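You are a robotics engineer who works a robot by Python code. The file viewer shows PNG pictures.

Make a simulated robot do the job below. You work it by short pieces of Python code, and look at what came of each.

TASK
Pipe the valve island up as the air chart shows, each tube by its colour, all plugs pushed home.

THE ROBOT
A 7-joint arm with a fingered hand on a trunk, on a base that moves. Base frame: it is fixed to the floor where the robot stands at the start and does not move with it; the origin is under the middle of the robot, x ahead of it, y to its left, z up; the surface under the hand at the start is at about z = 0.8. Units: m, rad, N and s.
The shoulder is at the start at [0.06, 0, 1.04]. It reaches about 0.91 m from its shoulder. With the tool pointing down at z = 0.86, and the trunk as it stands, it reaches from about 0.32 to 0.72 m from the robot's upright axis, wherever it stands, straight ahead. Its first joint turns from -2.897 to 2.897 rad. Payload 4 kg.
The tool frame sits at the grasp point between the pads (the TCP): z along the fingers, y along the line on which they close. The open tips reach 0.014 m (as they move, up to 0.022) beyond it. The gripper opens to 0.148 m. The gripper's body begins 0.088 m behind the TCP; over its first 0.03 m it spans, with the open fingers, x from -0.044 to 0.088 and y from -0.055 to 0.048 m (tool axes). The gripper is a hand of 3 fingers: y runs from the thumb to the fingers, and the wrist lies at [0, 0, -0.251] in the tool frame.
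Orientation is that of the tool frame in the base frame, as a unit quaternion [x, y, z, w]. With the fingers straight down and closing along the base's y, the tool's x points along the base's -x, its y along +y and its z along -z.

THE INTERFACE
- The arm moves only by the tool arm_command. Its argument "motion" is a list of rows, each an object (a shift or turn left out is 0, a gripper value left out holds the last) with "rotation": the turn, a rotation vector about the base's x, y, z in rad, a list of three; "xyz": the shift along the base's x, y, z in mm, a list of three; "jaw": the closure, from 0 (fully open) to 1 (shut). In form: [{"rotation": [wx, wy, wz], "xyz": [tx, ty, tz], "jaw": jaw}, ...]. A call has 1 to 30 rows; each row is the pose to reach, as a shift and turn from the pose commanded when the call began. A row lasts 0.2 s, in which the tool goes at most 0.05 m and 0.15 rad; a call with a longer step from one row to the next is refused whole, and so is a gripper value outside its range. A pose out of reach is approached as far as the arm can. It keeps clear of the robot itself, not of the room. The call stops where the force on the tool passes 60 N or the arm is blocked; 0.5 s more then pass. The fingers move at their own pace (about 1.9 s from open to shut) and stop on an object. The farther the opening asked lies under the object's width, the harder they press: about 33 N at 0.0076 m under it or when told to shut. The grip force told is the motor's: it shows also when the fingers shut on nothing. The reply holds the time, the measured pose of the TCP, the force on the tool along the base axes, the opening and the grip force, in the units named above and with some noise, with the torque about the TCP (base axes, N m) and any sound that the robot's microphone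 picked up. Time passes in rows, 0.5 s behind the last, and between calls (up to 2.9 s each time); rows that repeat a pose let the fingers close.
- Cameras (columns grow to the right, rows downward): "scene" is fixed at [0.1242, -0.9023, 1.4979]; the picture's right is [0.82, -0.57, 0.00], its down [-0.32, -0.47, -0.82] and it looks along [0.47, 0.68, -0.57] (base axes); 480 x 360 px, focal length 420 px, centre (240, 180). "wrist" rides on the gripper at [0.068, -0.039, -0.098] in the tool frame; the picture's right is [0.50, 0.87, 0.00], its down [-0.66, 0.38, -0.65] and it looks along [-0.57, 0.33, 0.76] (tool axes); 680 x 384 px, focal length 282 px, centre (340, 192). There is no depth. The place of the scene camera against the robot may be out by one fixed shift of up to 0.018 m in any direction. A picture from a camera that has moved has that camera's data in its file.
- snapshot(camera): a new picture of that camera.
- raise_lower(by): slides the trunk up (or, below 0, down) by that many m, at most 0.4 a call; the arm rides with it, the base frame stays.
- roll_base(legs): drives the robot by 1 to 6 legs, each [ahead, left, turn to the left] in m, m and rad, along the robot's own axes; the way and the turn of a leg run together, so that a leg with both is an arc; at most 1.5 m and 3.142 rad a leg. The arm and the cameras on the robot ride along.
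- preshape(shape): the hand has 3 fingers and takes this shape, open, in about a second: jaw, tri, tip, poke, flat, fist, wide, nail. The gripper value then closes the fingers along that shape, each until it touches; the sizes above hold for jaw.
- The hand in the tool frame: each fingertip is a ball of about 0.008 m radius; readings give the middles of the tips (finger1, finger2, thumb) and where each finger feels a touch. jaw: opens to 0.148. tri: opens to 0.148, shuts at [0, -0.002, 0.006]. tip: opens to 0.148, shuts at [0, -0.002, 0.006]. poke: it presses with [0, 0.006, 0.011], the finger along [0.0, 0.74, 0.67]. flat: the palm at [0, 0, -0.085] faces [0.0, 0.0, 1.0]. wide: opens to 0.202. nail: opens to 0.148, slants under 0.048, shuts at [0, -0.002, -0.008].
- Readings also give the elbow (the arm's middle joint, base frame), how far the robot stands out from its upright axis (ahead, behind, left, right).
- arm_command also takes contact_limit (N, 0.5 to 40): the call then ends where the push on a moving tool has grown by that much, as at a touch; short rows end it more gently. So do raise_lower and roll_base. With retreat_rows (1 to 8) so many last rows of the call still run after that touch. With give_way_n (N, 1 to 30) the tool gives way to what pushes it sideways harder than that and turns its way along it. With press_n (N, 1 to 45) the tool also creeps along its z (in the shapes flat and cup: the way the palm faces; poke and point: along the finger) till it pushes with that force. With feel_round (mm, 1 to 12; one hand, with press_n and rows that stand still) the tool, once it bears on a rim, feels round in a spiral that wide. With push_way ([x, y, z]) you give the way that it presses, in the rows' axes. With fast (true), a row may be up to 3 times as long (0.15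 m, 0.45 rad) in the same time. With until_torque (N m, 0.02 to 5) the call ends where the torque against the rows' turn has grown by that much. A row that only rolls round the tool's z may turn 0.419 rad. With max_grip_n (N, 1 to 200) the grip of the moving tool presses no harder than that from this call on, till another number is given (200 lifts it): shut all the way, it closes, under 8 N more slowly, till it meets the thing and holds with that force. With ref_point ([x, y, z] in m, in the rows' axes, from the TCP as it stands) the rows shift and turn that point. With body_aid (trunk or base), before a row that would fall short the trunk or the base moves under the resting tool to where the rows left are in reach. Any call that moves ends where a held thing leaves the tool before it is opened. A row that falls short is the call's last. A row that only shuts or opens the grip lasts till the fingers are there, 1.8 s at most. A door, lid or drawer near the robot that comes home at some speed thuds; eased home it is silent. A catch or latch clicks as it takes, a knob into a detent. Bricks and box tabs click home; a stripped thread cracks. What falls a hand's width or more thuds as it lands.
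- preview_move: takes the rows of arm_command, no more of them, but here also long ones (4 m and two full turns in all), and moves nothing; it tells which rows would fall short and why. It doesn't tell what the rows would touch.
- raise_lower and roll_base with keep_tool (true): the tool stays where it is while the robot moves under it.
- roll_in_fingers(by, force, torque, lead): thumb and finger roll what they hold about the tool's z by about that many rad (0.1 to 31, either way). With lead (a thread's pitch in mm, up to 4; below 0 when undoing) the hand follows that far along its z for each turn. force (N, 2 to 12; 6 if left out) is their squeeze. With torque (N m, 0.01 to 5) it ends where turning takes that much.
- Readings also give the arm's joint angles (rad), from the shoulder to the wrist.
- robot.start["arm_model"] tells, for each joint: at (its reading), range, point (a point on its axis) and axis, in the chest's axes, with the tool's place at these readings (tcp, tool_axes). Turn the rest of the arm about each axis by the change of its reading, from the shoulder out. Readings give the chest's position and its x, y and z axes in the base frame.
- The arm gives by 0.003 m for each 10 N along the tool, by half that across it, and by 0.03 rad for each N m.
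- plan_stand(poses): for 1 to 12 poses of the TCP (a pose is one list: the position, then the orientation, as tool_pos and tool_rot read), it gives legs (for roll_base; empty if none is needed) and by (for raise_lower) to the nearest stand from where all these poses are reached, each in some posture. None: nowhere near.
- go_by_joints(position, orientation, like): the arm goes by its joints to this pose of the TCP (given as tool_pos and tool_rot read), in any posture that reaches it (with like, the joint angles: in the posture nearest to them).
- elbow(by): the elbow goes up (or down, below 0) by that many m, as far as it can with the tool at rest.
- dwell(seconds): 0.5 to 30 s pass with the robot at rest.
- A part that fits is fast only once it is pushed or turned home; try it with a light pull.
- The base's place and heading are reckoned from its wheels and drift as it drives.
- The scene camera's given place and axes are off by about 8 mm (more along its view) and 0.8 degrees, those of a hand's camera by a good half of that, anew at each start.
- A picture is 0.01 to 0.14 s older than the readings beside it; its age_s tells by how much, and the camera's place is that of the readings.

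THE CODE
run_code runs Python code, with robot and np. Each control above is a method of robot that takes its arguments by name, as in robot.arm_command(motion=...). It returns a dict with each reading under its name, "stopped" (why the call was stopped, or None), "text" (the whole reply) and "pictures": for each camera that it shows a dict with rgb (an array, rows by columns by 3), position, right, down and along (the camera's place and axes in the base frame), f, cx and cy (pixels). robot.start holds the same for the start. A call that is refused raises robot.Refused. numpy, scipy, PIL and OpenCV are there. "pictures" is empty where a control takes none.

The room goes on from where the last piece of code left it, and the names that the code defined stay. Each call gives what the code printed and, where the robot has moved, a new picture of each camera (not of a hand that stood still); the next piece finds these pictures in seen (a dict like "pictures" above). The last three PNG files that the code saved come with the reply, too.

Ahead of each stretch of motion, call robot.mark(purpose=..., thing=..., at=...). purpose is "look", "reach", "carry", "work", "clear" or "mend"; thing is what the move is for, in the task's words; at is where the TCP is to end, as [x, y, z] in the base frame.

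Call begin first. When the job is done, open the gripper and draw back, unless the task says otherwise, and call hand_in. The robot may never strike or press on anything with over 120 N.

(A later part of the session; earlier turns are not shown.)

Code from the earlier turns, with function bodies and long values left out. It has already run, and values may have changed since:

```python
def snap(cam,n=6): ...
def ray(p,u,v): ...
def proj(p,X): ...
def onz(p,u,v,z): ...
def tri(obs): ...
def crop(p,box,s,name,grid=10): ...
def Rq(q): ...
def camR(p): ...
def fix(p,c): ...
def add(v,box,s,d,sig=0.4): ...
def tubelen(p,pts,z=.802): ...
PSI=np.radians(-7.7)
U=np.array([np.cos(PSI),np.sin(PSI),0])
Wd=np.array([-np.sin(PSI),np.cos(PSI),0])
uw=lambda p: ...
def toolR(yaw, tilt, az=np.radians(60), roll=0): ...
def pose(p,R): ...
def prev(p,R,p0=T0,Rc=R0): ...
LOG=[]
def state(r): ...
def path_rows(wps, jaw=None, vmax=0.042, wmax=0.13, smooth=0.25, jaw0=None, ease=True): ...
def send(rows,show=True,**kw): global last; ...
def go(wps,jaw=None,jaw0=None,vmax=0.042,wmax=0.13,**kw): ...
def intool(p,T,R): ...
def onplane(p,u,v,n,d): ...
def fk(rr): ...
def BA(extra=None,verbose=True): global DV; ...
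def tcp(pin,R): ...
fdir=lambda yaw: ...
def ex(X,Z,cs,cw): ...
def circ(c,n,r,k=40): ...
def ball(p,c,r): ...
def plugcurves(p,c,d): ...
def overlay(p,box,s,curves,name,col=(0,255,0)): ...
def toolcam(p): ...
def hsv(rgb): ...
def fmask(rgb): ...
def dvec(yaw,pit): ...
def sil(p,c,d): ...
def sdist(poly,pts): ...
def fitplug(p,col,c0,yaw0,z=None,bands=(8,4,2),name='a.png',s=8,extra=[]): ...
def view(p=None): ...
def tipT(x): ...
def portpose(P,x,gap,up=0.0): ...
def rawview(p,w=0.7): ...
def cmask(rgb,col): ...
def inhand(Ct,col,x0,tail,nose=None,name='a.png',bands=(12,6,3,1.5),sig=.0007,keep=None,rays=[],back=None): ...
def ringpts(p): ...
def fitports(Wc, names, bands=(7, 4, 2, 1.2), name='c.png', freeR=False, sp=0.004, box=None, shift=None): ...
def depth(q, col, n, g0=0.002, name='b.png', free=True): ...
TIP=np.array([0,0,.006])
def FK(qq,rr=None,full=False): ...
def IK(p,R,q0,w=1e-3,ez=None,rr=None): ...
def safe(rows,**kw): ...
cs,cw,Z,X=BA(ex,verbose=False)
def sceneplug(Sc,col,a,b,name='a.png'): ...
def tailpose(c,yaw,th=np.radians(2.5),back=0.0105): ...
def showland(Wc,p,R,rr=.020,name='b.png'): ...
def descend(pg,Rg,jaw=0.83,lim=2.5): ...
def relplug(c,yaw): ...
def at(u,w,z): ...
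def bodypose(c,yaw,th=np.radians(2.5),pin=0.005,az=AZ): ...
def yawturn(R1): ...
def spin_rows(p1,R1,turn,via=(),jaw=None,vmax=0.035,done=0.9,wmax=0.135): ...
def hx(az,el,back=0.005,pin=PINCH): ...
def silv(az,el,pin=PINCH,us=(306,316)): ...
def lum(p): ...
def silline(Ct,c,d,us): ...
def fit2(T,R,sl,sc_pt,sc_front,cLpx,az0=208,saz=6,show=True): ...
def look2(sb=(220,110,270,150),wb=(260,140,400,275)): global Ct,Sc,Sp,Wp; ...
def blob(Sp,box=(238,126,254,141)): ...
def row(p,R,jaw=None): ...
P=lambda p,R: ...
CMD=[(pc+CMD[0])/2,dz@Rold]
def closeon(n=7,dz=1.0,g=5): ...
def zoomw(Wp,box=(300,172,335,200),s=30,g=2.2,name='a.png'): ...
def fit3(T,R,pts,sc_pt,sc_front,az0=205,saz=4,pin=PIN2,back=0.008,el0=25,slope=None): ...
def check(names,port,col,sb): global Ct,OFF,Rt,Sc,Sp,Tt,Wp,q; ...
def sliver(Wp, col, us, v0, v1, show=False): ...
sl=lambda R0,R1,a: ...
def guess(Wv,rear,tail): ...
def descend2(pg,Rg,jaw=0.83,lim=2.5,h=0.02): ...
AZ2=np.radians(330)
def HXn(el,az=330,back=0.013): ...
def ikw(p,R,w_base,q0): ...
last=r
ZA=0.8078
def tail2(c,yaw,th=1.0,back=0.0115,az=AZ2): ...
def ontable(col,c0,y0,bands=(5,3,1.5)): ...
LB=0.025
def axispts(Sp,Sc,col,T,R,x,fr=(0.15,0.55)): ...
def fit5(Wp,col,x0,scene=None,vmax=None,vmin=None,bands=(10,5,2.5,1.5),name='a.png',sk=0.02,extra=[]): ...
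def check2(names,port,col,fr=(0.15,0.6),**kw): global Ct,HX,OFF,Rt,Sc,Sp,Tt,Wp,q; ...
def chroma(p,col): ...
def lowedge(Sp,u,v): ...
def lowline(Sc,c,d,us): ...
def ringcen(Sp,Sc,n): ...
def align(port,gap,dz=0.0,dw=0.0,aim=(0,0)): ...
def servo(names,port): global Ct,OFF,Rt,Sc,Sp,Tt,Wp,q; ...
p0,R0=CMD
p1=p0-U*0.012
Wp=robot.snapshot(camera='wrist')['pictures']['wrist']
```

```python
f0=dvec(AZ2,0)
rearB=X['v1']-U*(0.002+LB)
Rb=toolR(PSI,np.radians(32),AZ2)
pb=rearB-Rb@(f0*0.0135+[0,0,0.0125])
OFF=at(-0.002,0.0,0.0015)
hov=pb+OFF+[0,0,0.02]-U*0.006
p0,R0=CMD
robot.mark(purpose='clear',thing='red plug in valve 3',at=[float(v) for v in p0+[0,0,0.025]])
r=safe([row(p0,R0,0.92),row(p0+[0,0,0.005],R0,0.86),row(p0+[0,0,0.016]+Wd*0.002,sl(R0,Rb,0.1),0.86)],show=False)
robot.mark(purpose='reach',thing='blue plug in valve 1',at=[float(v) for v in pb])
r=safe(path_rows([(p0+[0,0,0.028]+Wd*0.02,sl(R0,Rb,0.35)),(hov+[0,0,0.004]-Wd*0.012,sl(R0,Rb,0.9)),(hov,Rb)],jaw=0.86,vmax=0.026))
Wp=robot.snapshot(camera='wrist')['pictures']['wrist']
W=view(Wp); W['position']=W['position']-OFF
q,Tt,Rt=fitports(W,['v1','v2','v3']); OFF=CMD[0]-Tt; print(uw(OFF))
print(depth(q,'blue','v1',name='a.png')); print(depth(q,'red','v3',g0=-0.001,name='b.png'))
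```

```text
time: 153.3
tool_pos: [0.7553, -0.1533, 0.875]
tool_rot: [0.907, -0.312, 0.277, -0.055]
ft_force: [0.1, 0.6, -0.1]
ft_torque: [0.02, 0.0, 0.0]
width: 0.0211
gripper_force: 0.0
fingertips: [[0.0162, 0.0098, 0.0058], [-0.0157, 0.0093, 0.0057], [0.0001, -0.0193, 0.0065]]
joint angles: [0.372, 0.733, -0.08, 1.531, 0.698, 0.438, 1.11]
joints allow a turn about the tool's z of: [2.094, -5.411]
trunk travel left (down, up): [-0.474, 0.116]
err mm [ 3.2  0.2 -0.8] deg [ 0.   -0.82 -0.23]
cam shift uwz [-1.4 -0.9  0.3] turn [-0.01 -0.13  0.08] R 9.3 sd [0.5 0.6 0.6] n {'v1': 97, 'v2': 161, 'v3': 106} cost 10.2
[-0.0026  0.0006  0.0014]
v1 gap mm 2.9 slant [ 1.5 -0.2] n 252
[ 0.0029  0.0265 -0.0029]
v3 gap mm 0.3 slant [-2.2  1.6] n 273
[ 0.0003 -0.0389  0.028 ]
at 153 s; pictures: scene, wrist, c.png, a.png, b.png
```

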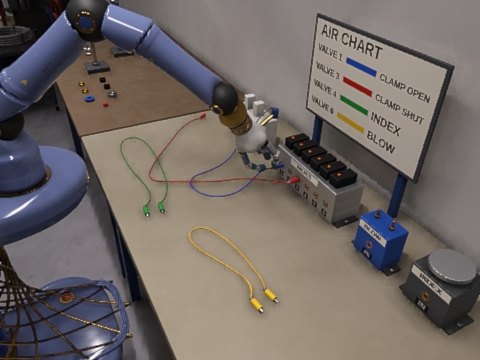

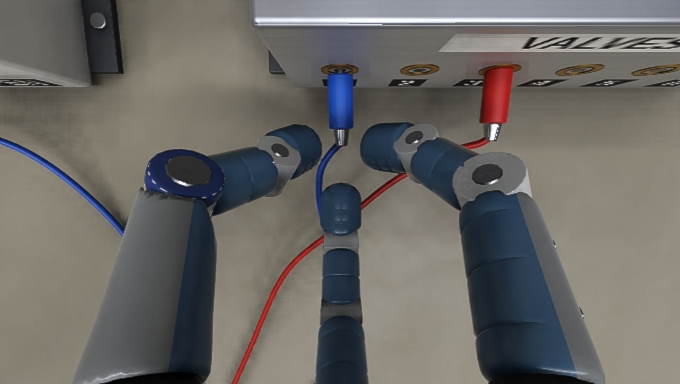

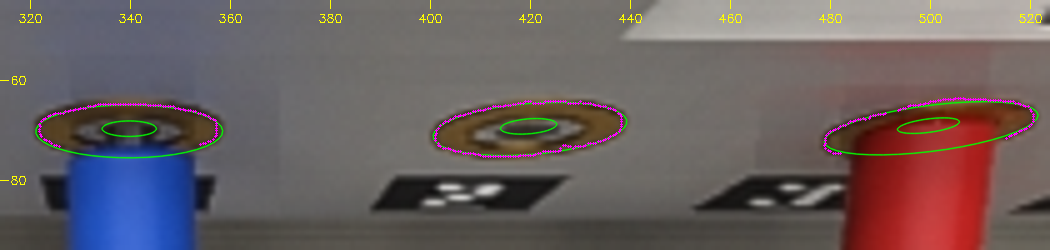

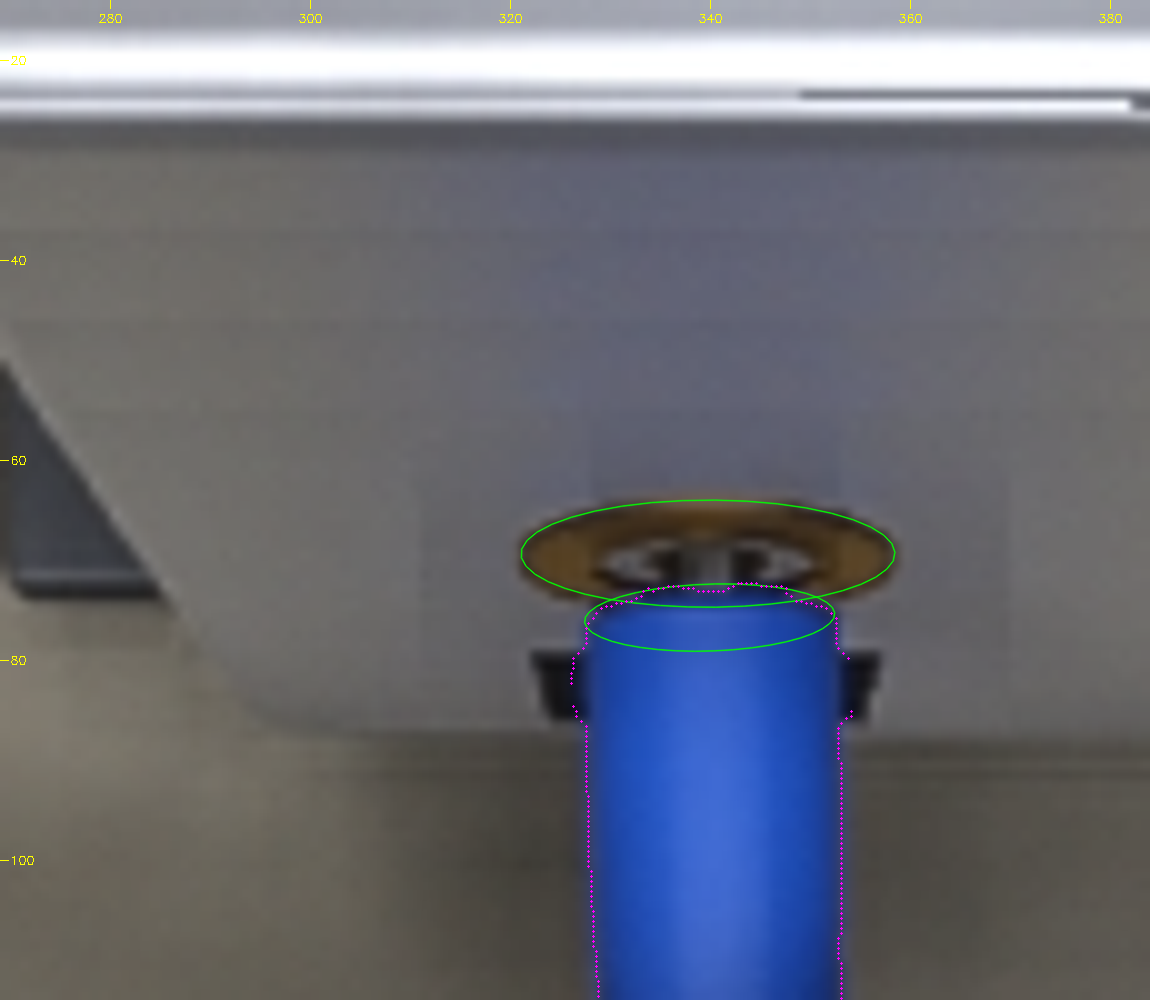

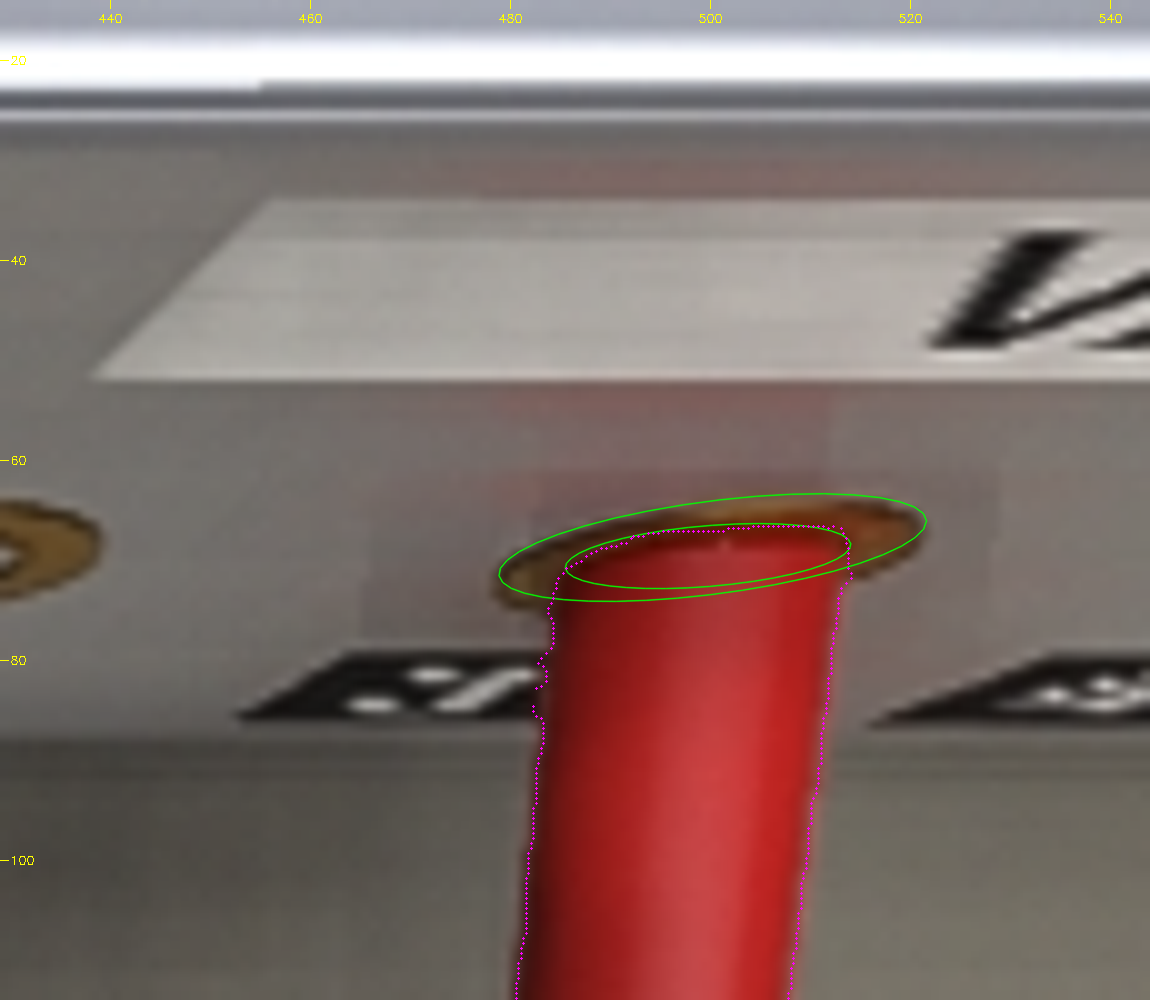

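```python
rearB=X['v1']-U*(0.003+LB)
pb=rearB-Rb@(f0*0.0135+[0,0,0.0115])+OFF
Rb2=CMD[1]@Rt.T@Rb
rows=path_rows([(pb-U*0.002+[0,0,0.006],Rb2),(pb,Rb2)],jaw=0.86,vmax=0.008,ease=False)
rows+=[dict(rows[-1],jaw=1.0)]*5
r=safe(rows,max_grip_n=5)
Wp=robot.snapshot(camera='wrist')['pictures']['wrist']
crop(Wp,(285,45,395,205),7,'b.png')
```

```text
time: 155.9
tool_pos: [0.7616, -0.1534, 0.8536]
tool_rot: [0.911, -0.309, 0.268, -0.055]
ft_force: [1.2, 1.6, 1.1]
mean force: [0.4, 0.96, 1.18]
ft_torque: [0.0, -0.04, 0.03]
width: 0.0002
gripper_force: 3.2
fingertips: [[0.0108, 0.0077, 0.0055], [-0.0075, 0.0036, 0.0083], [0.0, -0.0095, 0.0065]]
touch: [[0.0061, 0.0017, 0.0087], -, [0.0034, -0.0036, 0.0095]]
joint angles: [0.365, 0.789, -0.082, 1.494, 0.695, 0.433, 1.112]
joints allow a turn about the tool's z of: [2.094, -5.411]
trunk travel left (down, up): [-0.474, 0.116]
err mm [ 4.5  0.1 -1.3] deg [ 0.2  -0.73  0.12]
at 156 s; pictures: scene, wrist, b.png
```

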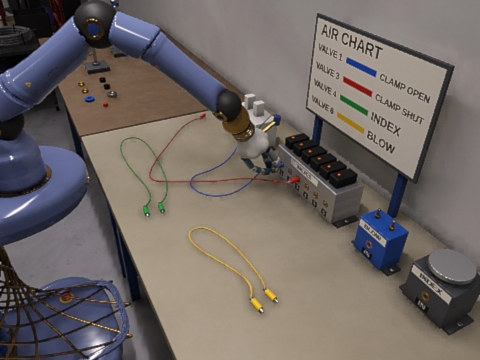

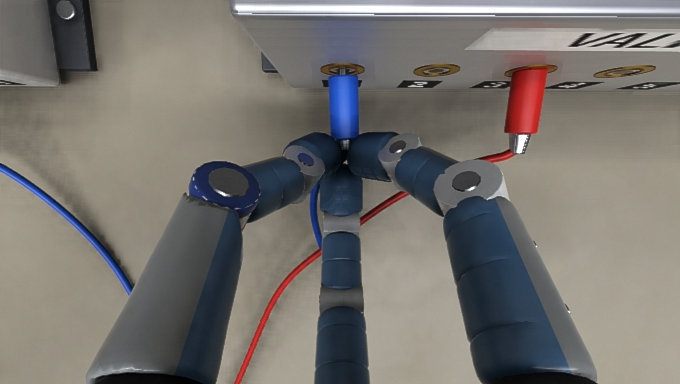

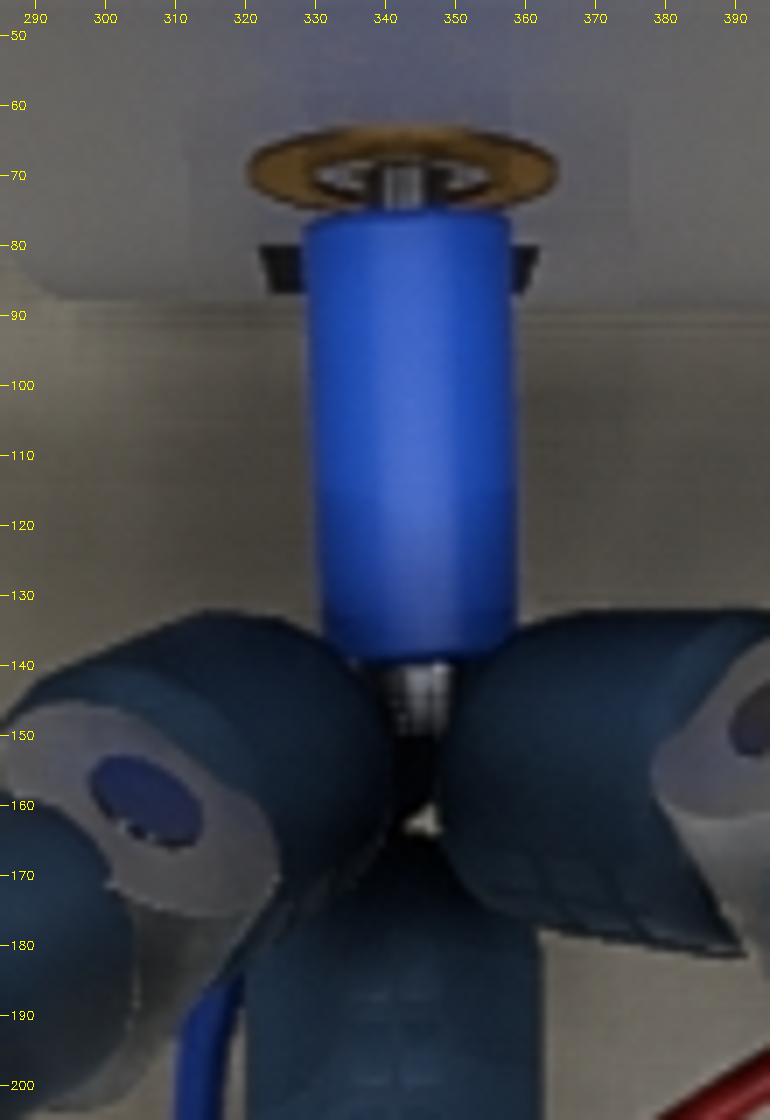

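```python
p0,R0=CMD
p1=p0+U*0.02-Wd*0.0007
robot.mark(purpose='work',thing='push blue plug home in valve 1',at=[float(v) for v in p0+U*0.01])
r=safe(path_rows([(p1,R0)],jaw=1.0,vmax=0.003,ease=False),contact_limit=22,max_grip_n=8)
Wp=robot.snapshot(camera='wrist')['pictures']['wrist']
crop(Wp,(285,45,395,205),7,'b.png')
```

```text
time: 157.8
tool_pos: [0.7649, -0.1536, 0.8537]
tool_rot: [0.913, -0.309, 0.261, -0.056]
ft_force: [-7.8, 3.6, 3.5]
ft_torque: [0.03, 0.03, 0.0]
width: 0.0002
gripper_force: 4.9
fingertips: [[0.0071, 0.0083, 0.006], [-0.0082, 0.005, 0.0084], [-0.0001, -0.0065, 0.0071]]
touch: [[0.0048, 0.0052, 0.0093], [-0.002, 0.0018, 0.0099], [0.003, -0.0028, 0.0098]]
joint angles: [0.346, 0.808, -0.11, 1.456, 0.679, 0.468, 1.143]
joints allow a turn about the tool's z of: [2.094, -5.411]
trunk travel left (down, up): [-0.474, 0.116]
stopped in row 7: the force on the tool changed by as much as was asked; the commanded pose now lies on the row's line, as far along as the tool got
err mm [0. 0. 0.] deg [0. 0. 0.]
at 158 s; pictures: scene, wrist, b.png
```

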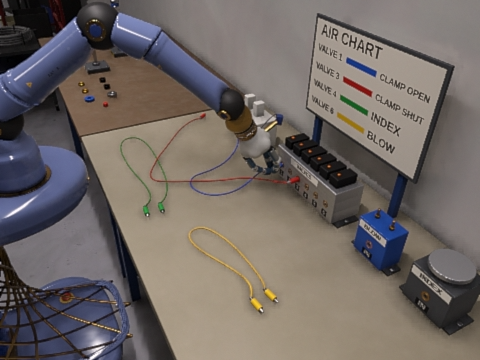

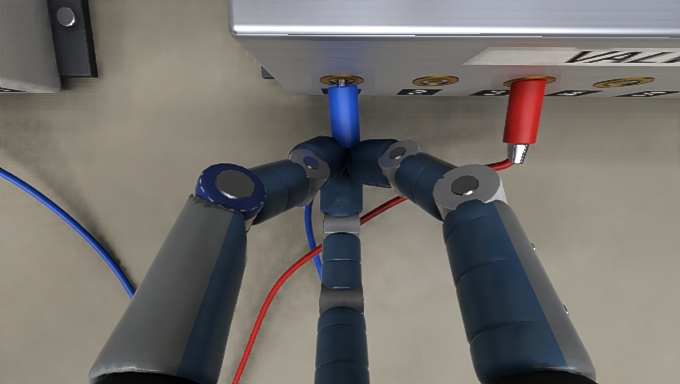

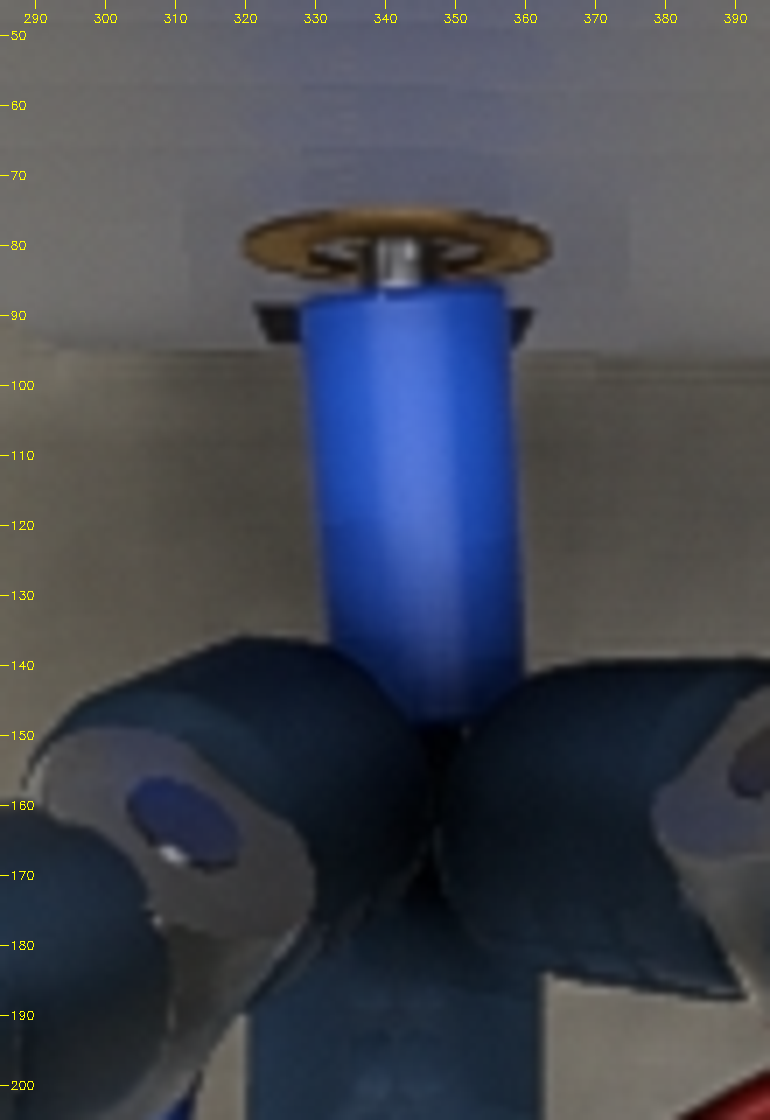

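```python
W=view(Wp)
q,Tt,Rt=fitports(W,['v1','v2','v3','v4']); OFF=CMD[0]-Tt; print(uw(OFF))
print(depth(q,'blue','v1',name='a.png'))
for t_ in last['fingertips']: print('tip',np.round(uw(Tt+Rt@np.array(t_)-X['v1'])*1000,1))
for t_ in last['touch']: print('touch',np.round(uw(Tt+Rt@np.array(t_)-X['v1'])*1000,1))
print(uw(np.array(last['ft_force'])))
for l in LOG:
    if l['time'] in (147.0,148.8,90.6,89.1):
        Rl=Rq(l['tool_rot']); P=X['v3'] if l['time']>100 else X['cR']
        print(l['time'],[np.round(uw(np.array(l['tool_pos'])+Rl@np.array(t_)-P)*1000,1).tolist() for t_ in l['fingertips']],np.round(uw(np.array(l['ft_force'])),1))
Sp=robot.snapshot(camera='scene')['pictures']['scene']; crop(Sp,(255,140,305,185),20,'b.png')
```

```text
cam shift uwz [-0.3 -1.8  0.1] turn [-0.02 -0.18 -0.03] R 9.3 sd [0.4 0.5 0.5] n {'v1': 128, 'v2': 190, 'v3': 127, 'v4': 248} cost 19.3
[-0.0001  0.0018 -0.    ]
v1 gap mm 3.2 slant [4.8 1.5] n 275
[0.0032 0.0832 0.0261]
tip [-35.4 -10.9  -1.4]
tip [-44.2  -0.4  -9.3]
tip [-34.    5.5  -1.6]
touch [-34.1  -7.1  -4.4]
touch [-37.4  -0.7  -7. ]
touch [-31.8   0.8  -3.5]
[-8.212   2.5224  3.5   ]
89.1 [[-44.6, 1.8, -2.3], [-33.1, 10.8, 4.0], [-36.3, -6.5, 3.8]] [-10.5   1.3  -0.1]
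90.6 [[-39.7, 2.7, -3.2], [-30.7, 10.4, 1.8], [-32.9, -3.6, 3.1]] [-20.1   0.5   1.4]
147.0 [[-43.0, -5.3, -1.7], [-43.2, 3.6, -5.3], [-36.0, 6.8, 2.9]] [-10.9  -0.4  -0.5]
148.8 [[-42.4, -4.7, -1.6], [-42.6, 4.3, -5.2], [-35.4, 7.5, 3.0]] [-8.4  1.3  0.8]
at 158 s; pictures: c.png, a.png, b.png
```

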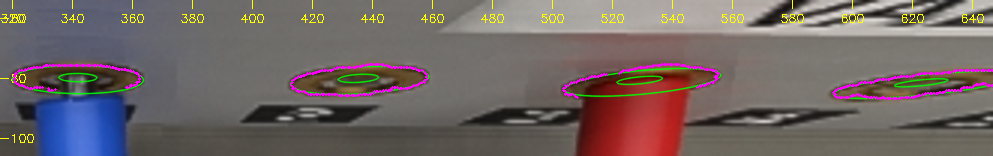

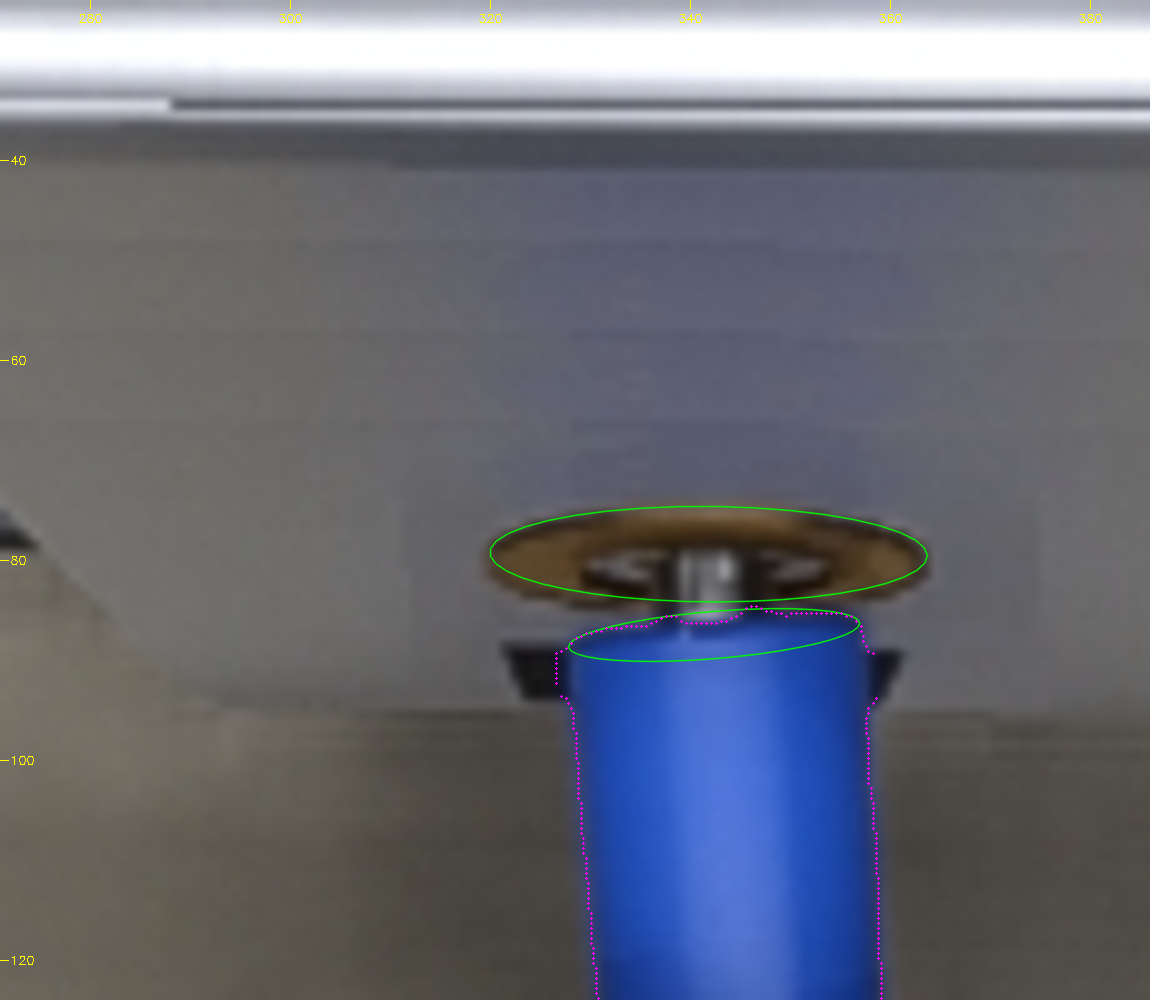

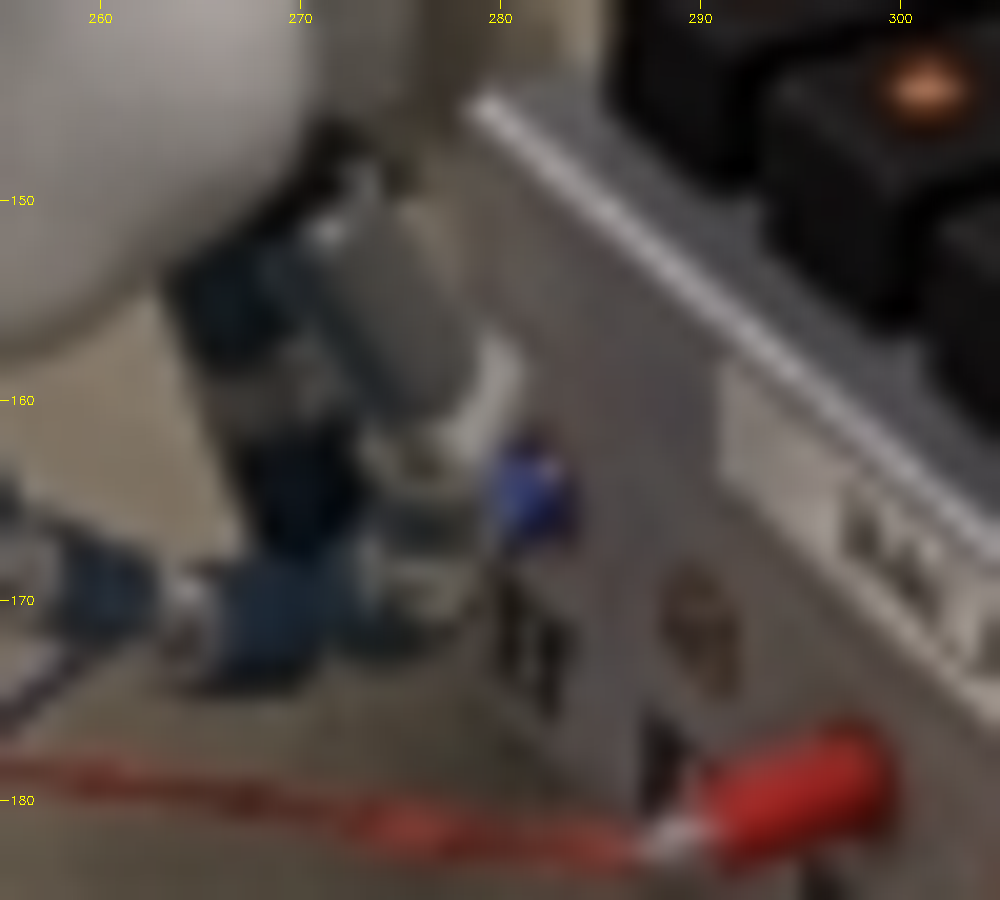

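```python
p0,R0=CMD
pa=p0+Wd*0.0027+[0,0,0.0042]; p1=pa+U*0.007+[0,0,0.0005]
r=safe(path_rows([(pa,R0),(p1,R0)],jaw=1.0,vmax=0.002,ease=False),contact_limit=16)
print(uw(np.array(r['ft_force'])))
Wp=robot.snapshot(camera='wrist')['pictures']['wrist']
crop(Wp,(285,45,395,205),7,'b.png')
```

```text
time: 159.7
tool_pos: [0.7691, -0.1522, 0.8582]
tool_rot: [0.912, -0.311, 0.262, -0.055]
ft_force: [-15.1, 2.9, 0.8]
ft_torque: [0.0, 0.14, -0.01]
width: 0.0002
gripper_force: 4.5
fingertips: [[0.0064, 0.009, 0.0057], [-0.0082, 0.005, 0.0084], [0.0, -0.0063, 0.0061]]
touch: [[0.0044, 0.0048, 0.0099], [-0.0028, 0.0031, 0.0115], [0.0027, -0.0018, 0.0095]]
joint angles: [0.326, 0.808, -0.126, 1.44, 0.672, 0.48, 1.168]
joints allow a turn about the tool's z of: [2.094, -5.411]
trunk travel left (down, up): [-0.474, 0.116]
heard: snap
err mm [-3.1 -0.3 -0.2] deg [-0.07 -0.09 -0.28]
[-15.3524   0.8507   0.8   ]
at 160 s; pictures: scene, wrist, b.png
```

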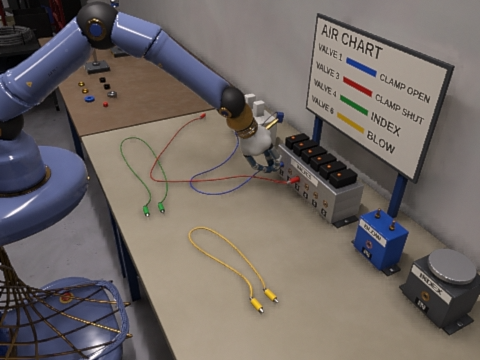

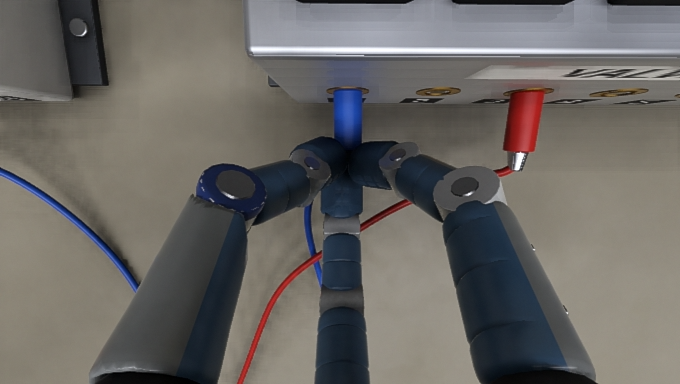

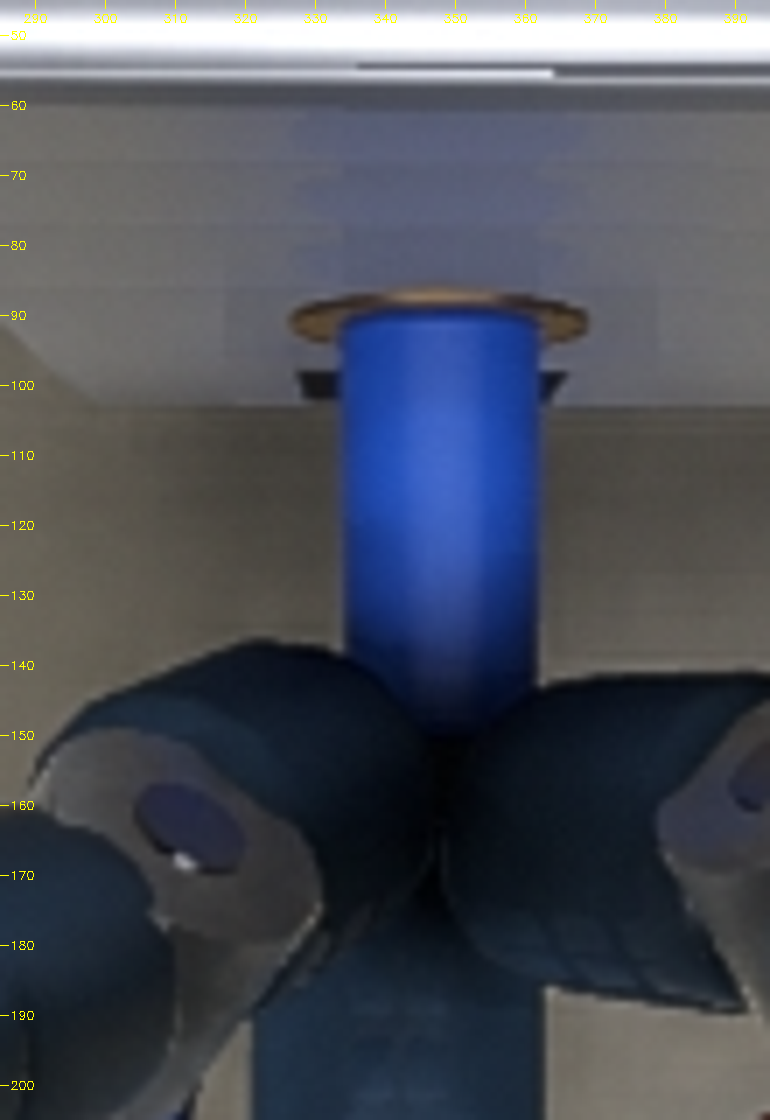

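```python
p0,R0=CMD
p1=p0-U*0.015-Wd*0.0015-[0,0,0.002]
robot.mark(purpose='work',thing='light pull on blue plug in valve 1',at=[float(v) for v in p1])
r=safe(path_rows([(p1,R0)],vmax=0.005,ease=False))
Wp=robot.snapshot(camera='wrist')['pictures']['wrist']
crop(Wp,(285,35,395,195),6,'b.png')
Sp=robot.snapshot(camera='scene')['pictures']['scene']; Sc=fix(Sp,cs)
overlay(Sc,(180,100,225,135),20,plugcurves(Sc,X['redA'],fdir(np.radians(31))),'a.png')
```

```text
time: 160.9
tool_pos: [0.7627, -0.1529, 0.8568]
tool_rot: [0.911, -0.308, 0.268, -0.054]
ft_force: [6.4, -1.0, 1.6]
ft_torque: [-0.01, -0.1, 0.01]
width: 0.0002
gripper_force: 7.8
fingertips: [[0.0063, 0.0056, 0.0051], [-0.0073, 0.0033, 0.0078], [-0.0006, -0.0077, 0.0063]]
touch: [[0.0067, 0.0026, 0.0124], -, [0.0019, -0.0039, 0.0112]]
joint angles: [0.356, 0.785, -0.093, 1.491, 0.691, 0.44, 1.121]
joints allow a turn about the tool's z of: [2.094, -5.411]
trunk travel left (down, up): [-0.474, 0.116]
err mm [ 5.6 -1.6  0.4] deg [-0.47 -0.73 -0.07]
at 161 s; pictures: scene, wrist, b.png, a.png
```

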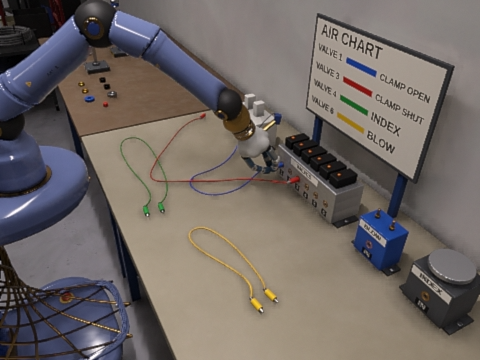

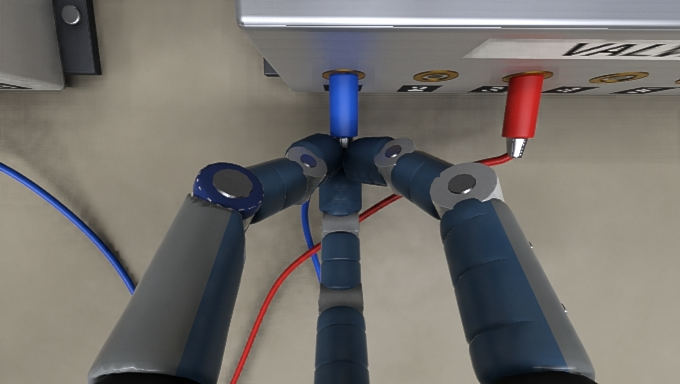

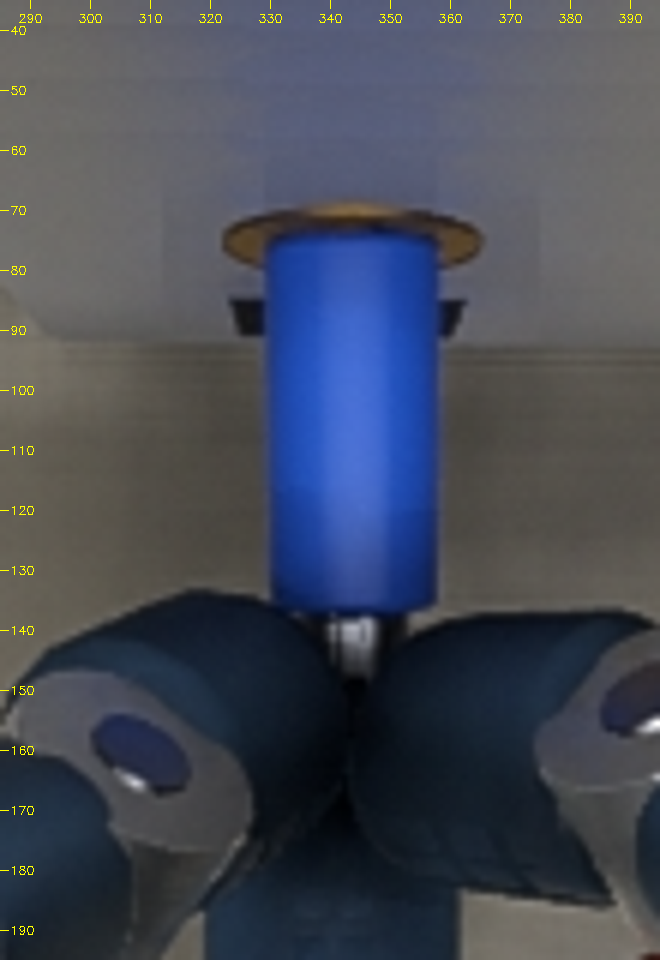

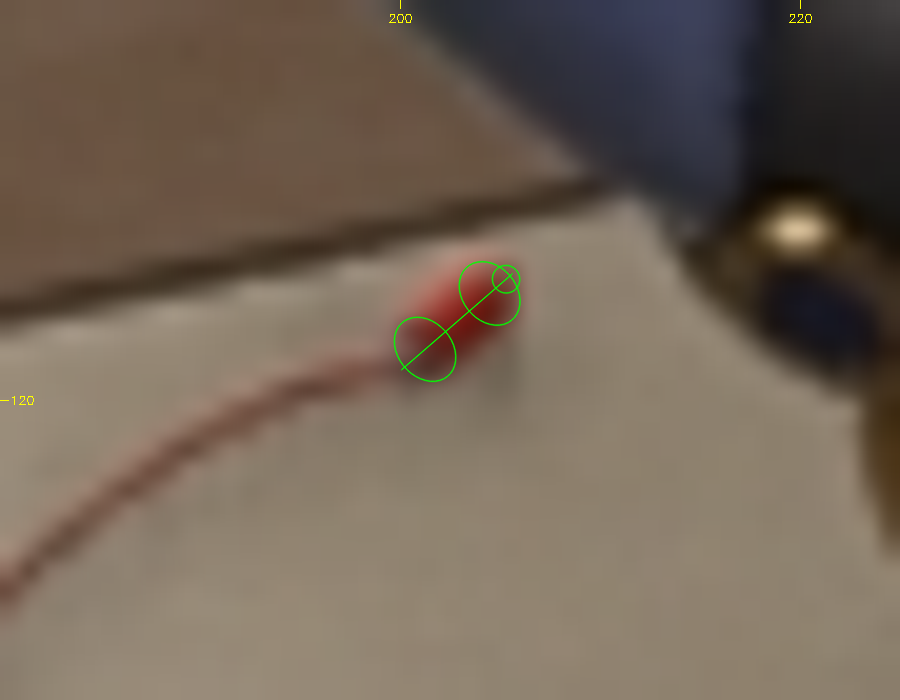

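```python
p0,R0=CMD
robot.mark(purpose='clear',thing='blue plug in valve 1',at=[float(v) for v in p0+[0,0,0.025]])
r=safe([row(p0+U*0.002,R0,0.9),row(p0+U*0.001+[0,0,0.006],R0,0.84),row(p0+[0,0,0.02]-U*0.004,R0,0.82)],show=False)
CMD[0]=(CMD[0]+2*np.array(r['tool_pos']))/3
cA=X['redA'].copy(); cA[2]=ZA; yA=np.radians(31)
pg,Rg=tail2(cA,yA); hov=pg+[0,0,0.03]
robot.mark(purpose='reach',thing='second red plug',at=[float(v) for v in pg])
R0=CMD[1]
wps=[(at(0.735,0.0,0.9),sl(R0,Rg,0.05)),(at(0.715,0.2,0.9),sl(R0,Rg,0.55)),(at(0.735,0.35,0.875),sl(R0,Rg,0.95)),(hov,Rg)]
rows=path_rows(wps,jaw=0.8,vmax=0.04); print(len(rows))
r=safe(rows)
Wv=view()
cA,yA=fitplug(Wv,'red',cA,yA,z=ZA,bands=(10,4,2),name='a.png')
pg,Rg=tail2(cA,yA); showland(Wv,pg,Rg)
```

```text
14
time: 165.2
tool_pos: [0.7985, 0.2837, 0.8438]
tool_rot: [1.0, 0.008, 0.012, -0.004]
ft_force: [-0.2, 0.3, 0.3]
ft_torque: [0.01, 0.0, -0.03]
width: 0.0306
gripper_force: 0.0
fingertips: [[0.0198, 0.0121, 0.0058], [-0.0197, 0.0105, 0.0062], [-0.0003, -0.0224, 0.0067]]
joint angles: [-0.449, 1.089, -0.239, 0.824, 0.23, 1.222, 1.682]
joints allow a turn about the tool's z of: [1.396, -5.061]
trunk travel left (down, up): [-0.474, 0.116]
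err mm [ 1.5 -0.3 -1.5] deg [-0.04 -0.51 -0.09]
plug [0.8163 0.2967 0.8078] yaw 29.6 n 261 rms 0.43
at 165 s; pictures: scene, wrist, a.png, b.png
```

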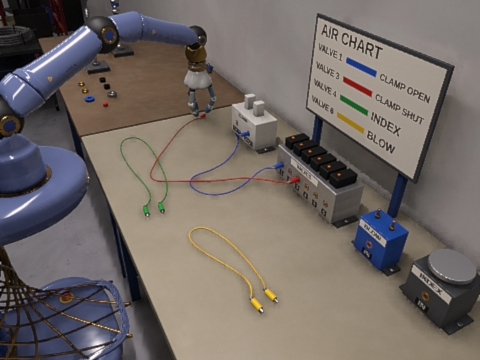

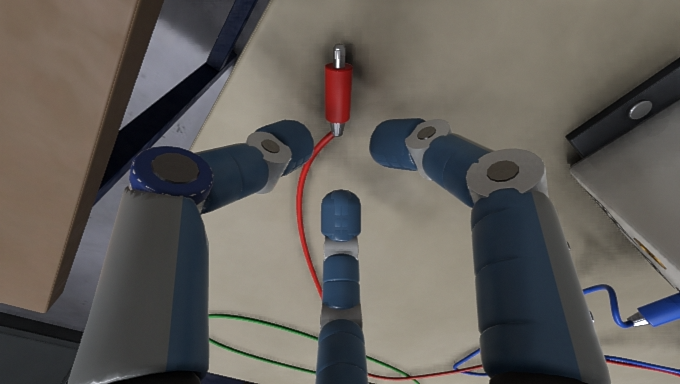

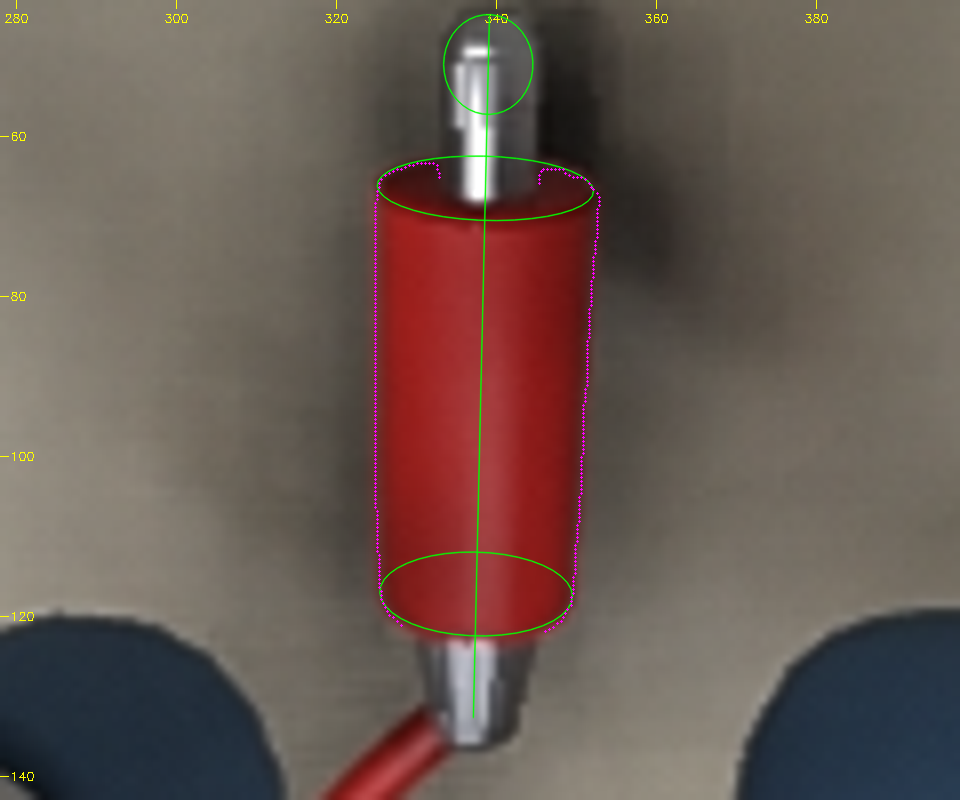

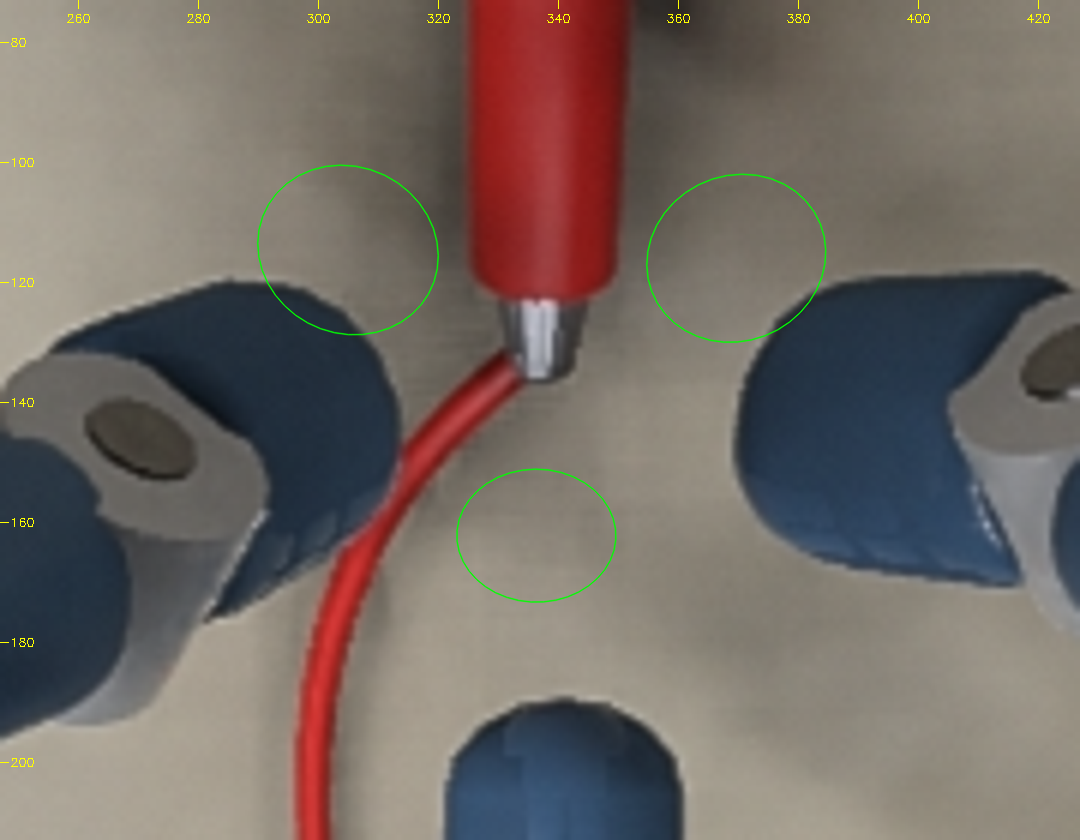

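```python
def pick(col,c,y,back=0.0115):
    pg,Rg=tail2(c,y,back=back)
    r=descend2(pg,Rg,jaw=0.80)
    if not r['stopped'] or abs(r['tool_pos'][2]-pg[2])>0.004: print('check contact'); return None
    c,y=ontable(col,c+np.r_[(CMD[0]-pg)[:2],0],y,bands=(8,4,2))
    R=Rq(last['tool_rot']); T=np.r_[CMD[0][:2],0.8153]
    rear=c-fdir(y)*LB/2-T-R@TIP; e=rear-fdir(y)*back; e[2]=0
    if np.linalg.norm(e)>0.004: print('off by',e); return c,y
    rows=[{'xyz':[0,0,-1.5],'jaw':1.0} for i in range(7)]
    r=send(rows,max_grip_n=5)
    c,y=ontable(col,c+fdir(y)*0.001,y)
    crop(view(),(270,30,420,220),6,'b.png')
    return c,y
cA2,yA2=pick('red',cA,yA)
```

```text
stopped in row 7: the force on the tool changed by as much as was asked; the commanded pose now lies on the row's line, as far along as the tool got [0.3, -0.5, 1.8] [None, [-0.0193, 0.0093, 0.015], None] z-plan 1.3
plug [0.8171 0.2977 0.8078] yaw 29.0 n 300 rms 0.68
rear face fwd,left [12.6  0.5] az 330.7
time: 169.4
tool_pos: [0.7942, 0.2827, 0.8165]
tool_rot: [1.0, -0.003, 0.012, -0.005]
ft_force: [-3.1, -0.8, 6.9]
mean force: [-0.67, -0.4, 4.29]
ft_torque: [-0.03, 0.06, 0.04]
width: 0.0024
gripper_force: 3.3
fingertips: [[0.012, 0.0071, 0.006], [-0.0061, 0.0034, 0.0077], [0.0, -0.0104, 0.0065]]
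touch: [[0.0086, 0.0005, 0.0092], [-0.0054, 0.0032, 0.0158], -]
joint angles: [-0.452, 1.112, -0.239, 0.869, 0.237, 1.157, 1.698]
joints allow a turn about the tool's z of: [1.396, -5.061]
trunk travel left (down, up): [-0.474, 0.116]
err mm [-1.1 -2.1  1.4] deg [-0.11  0.   -0.  ]
plug [0.8189 0.296  0.8078] yaw 28.6 n 197 rms 0.54
rear face fwd,left [13.3 -1.7] az 331.1
at 170 s; pictures: scene, wrist, a.png, b.png
```

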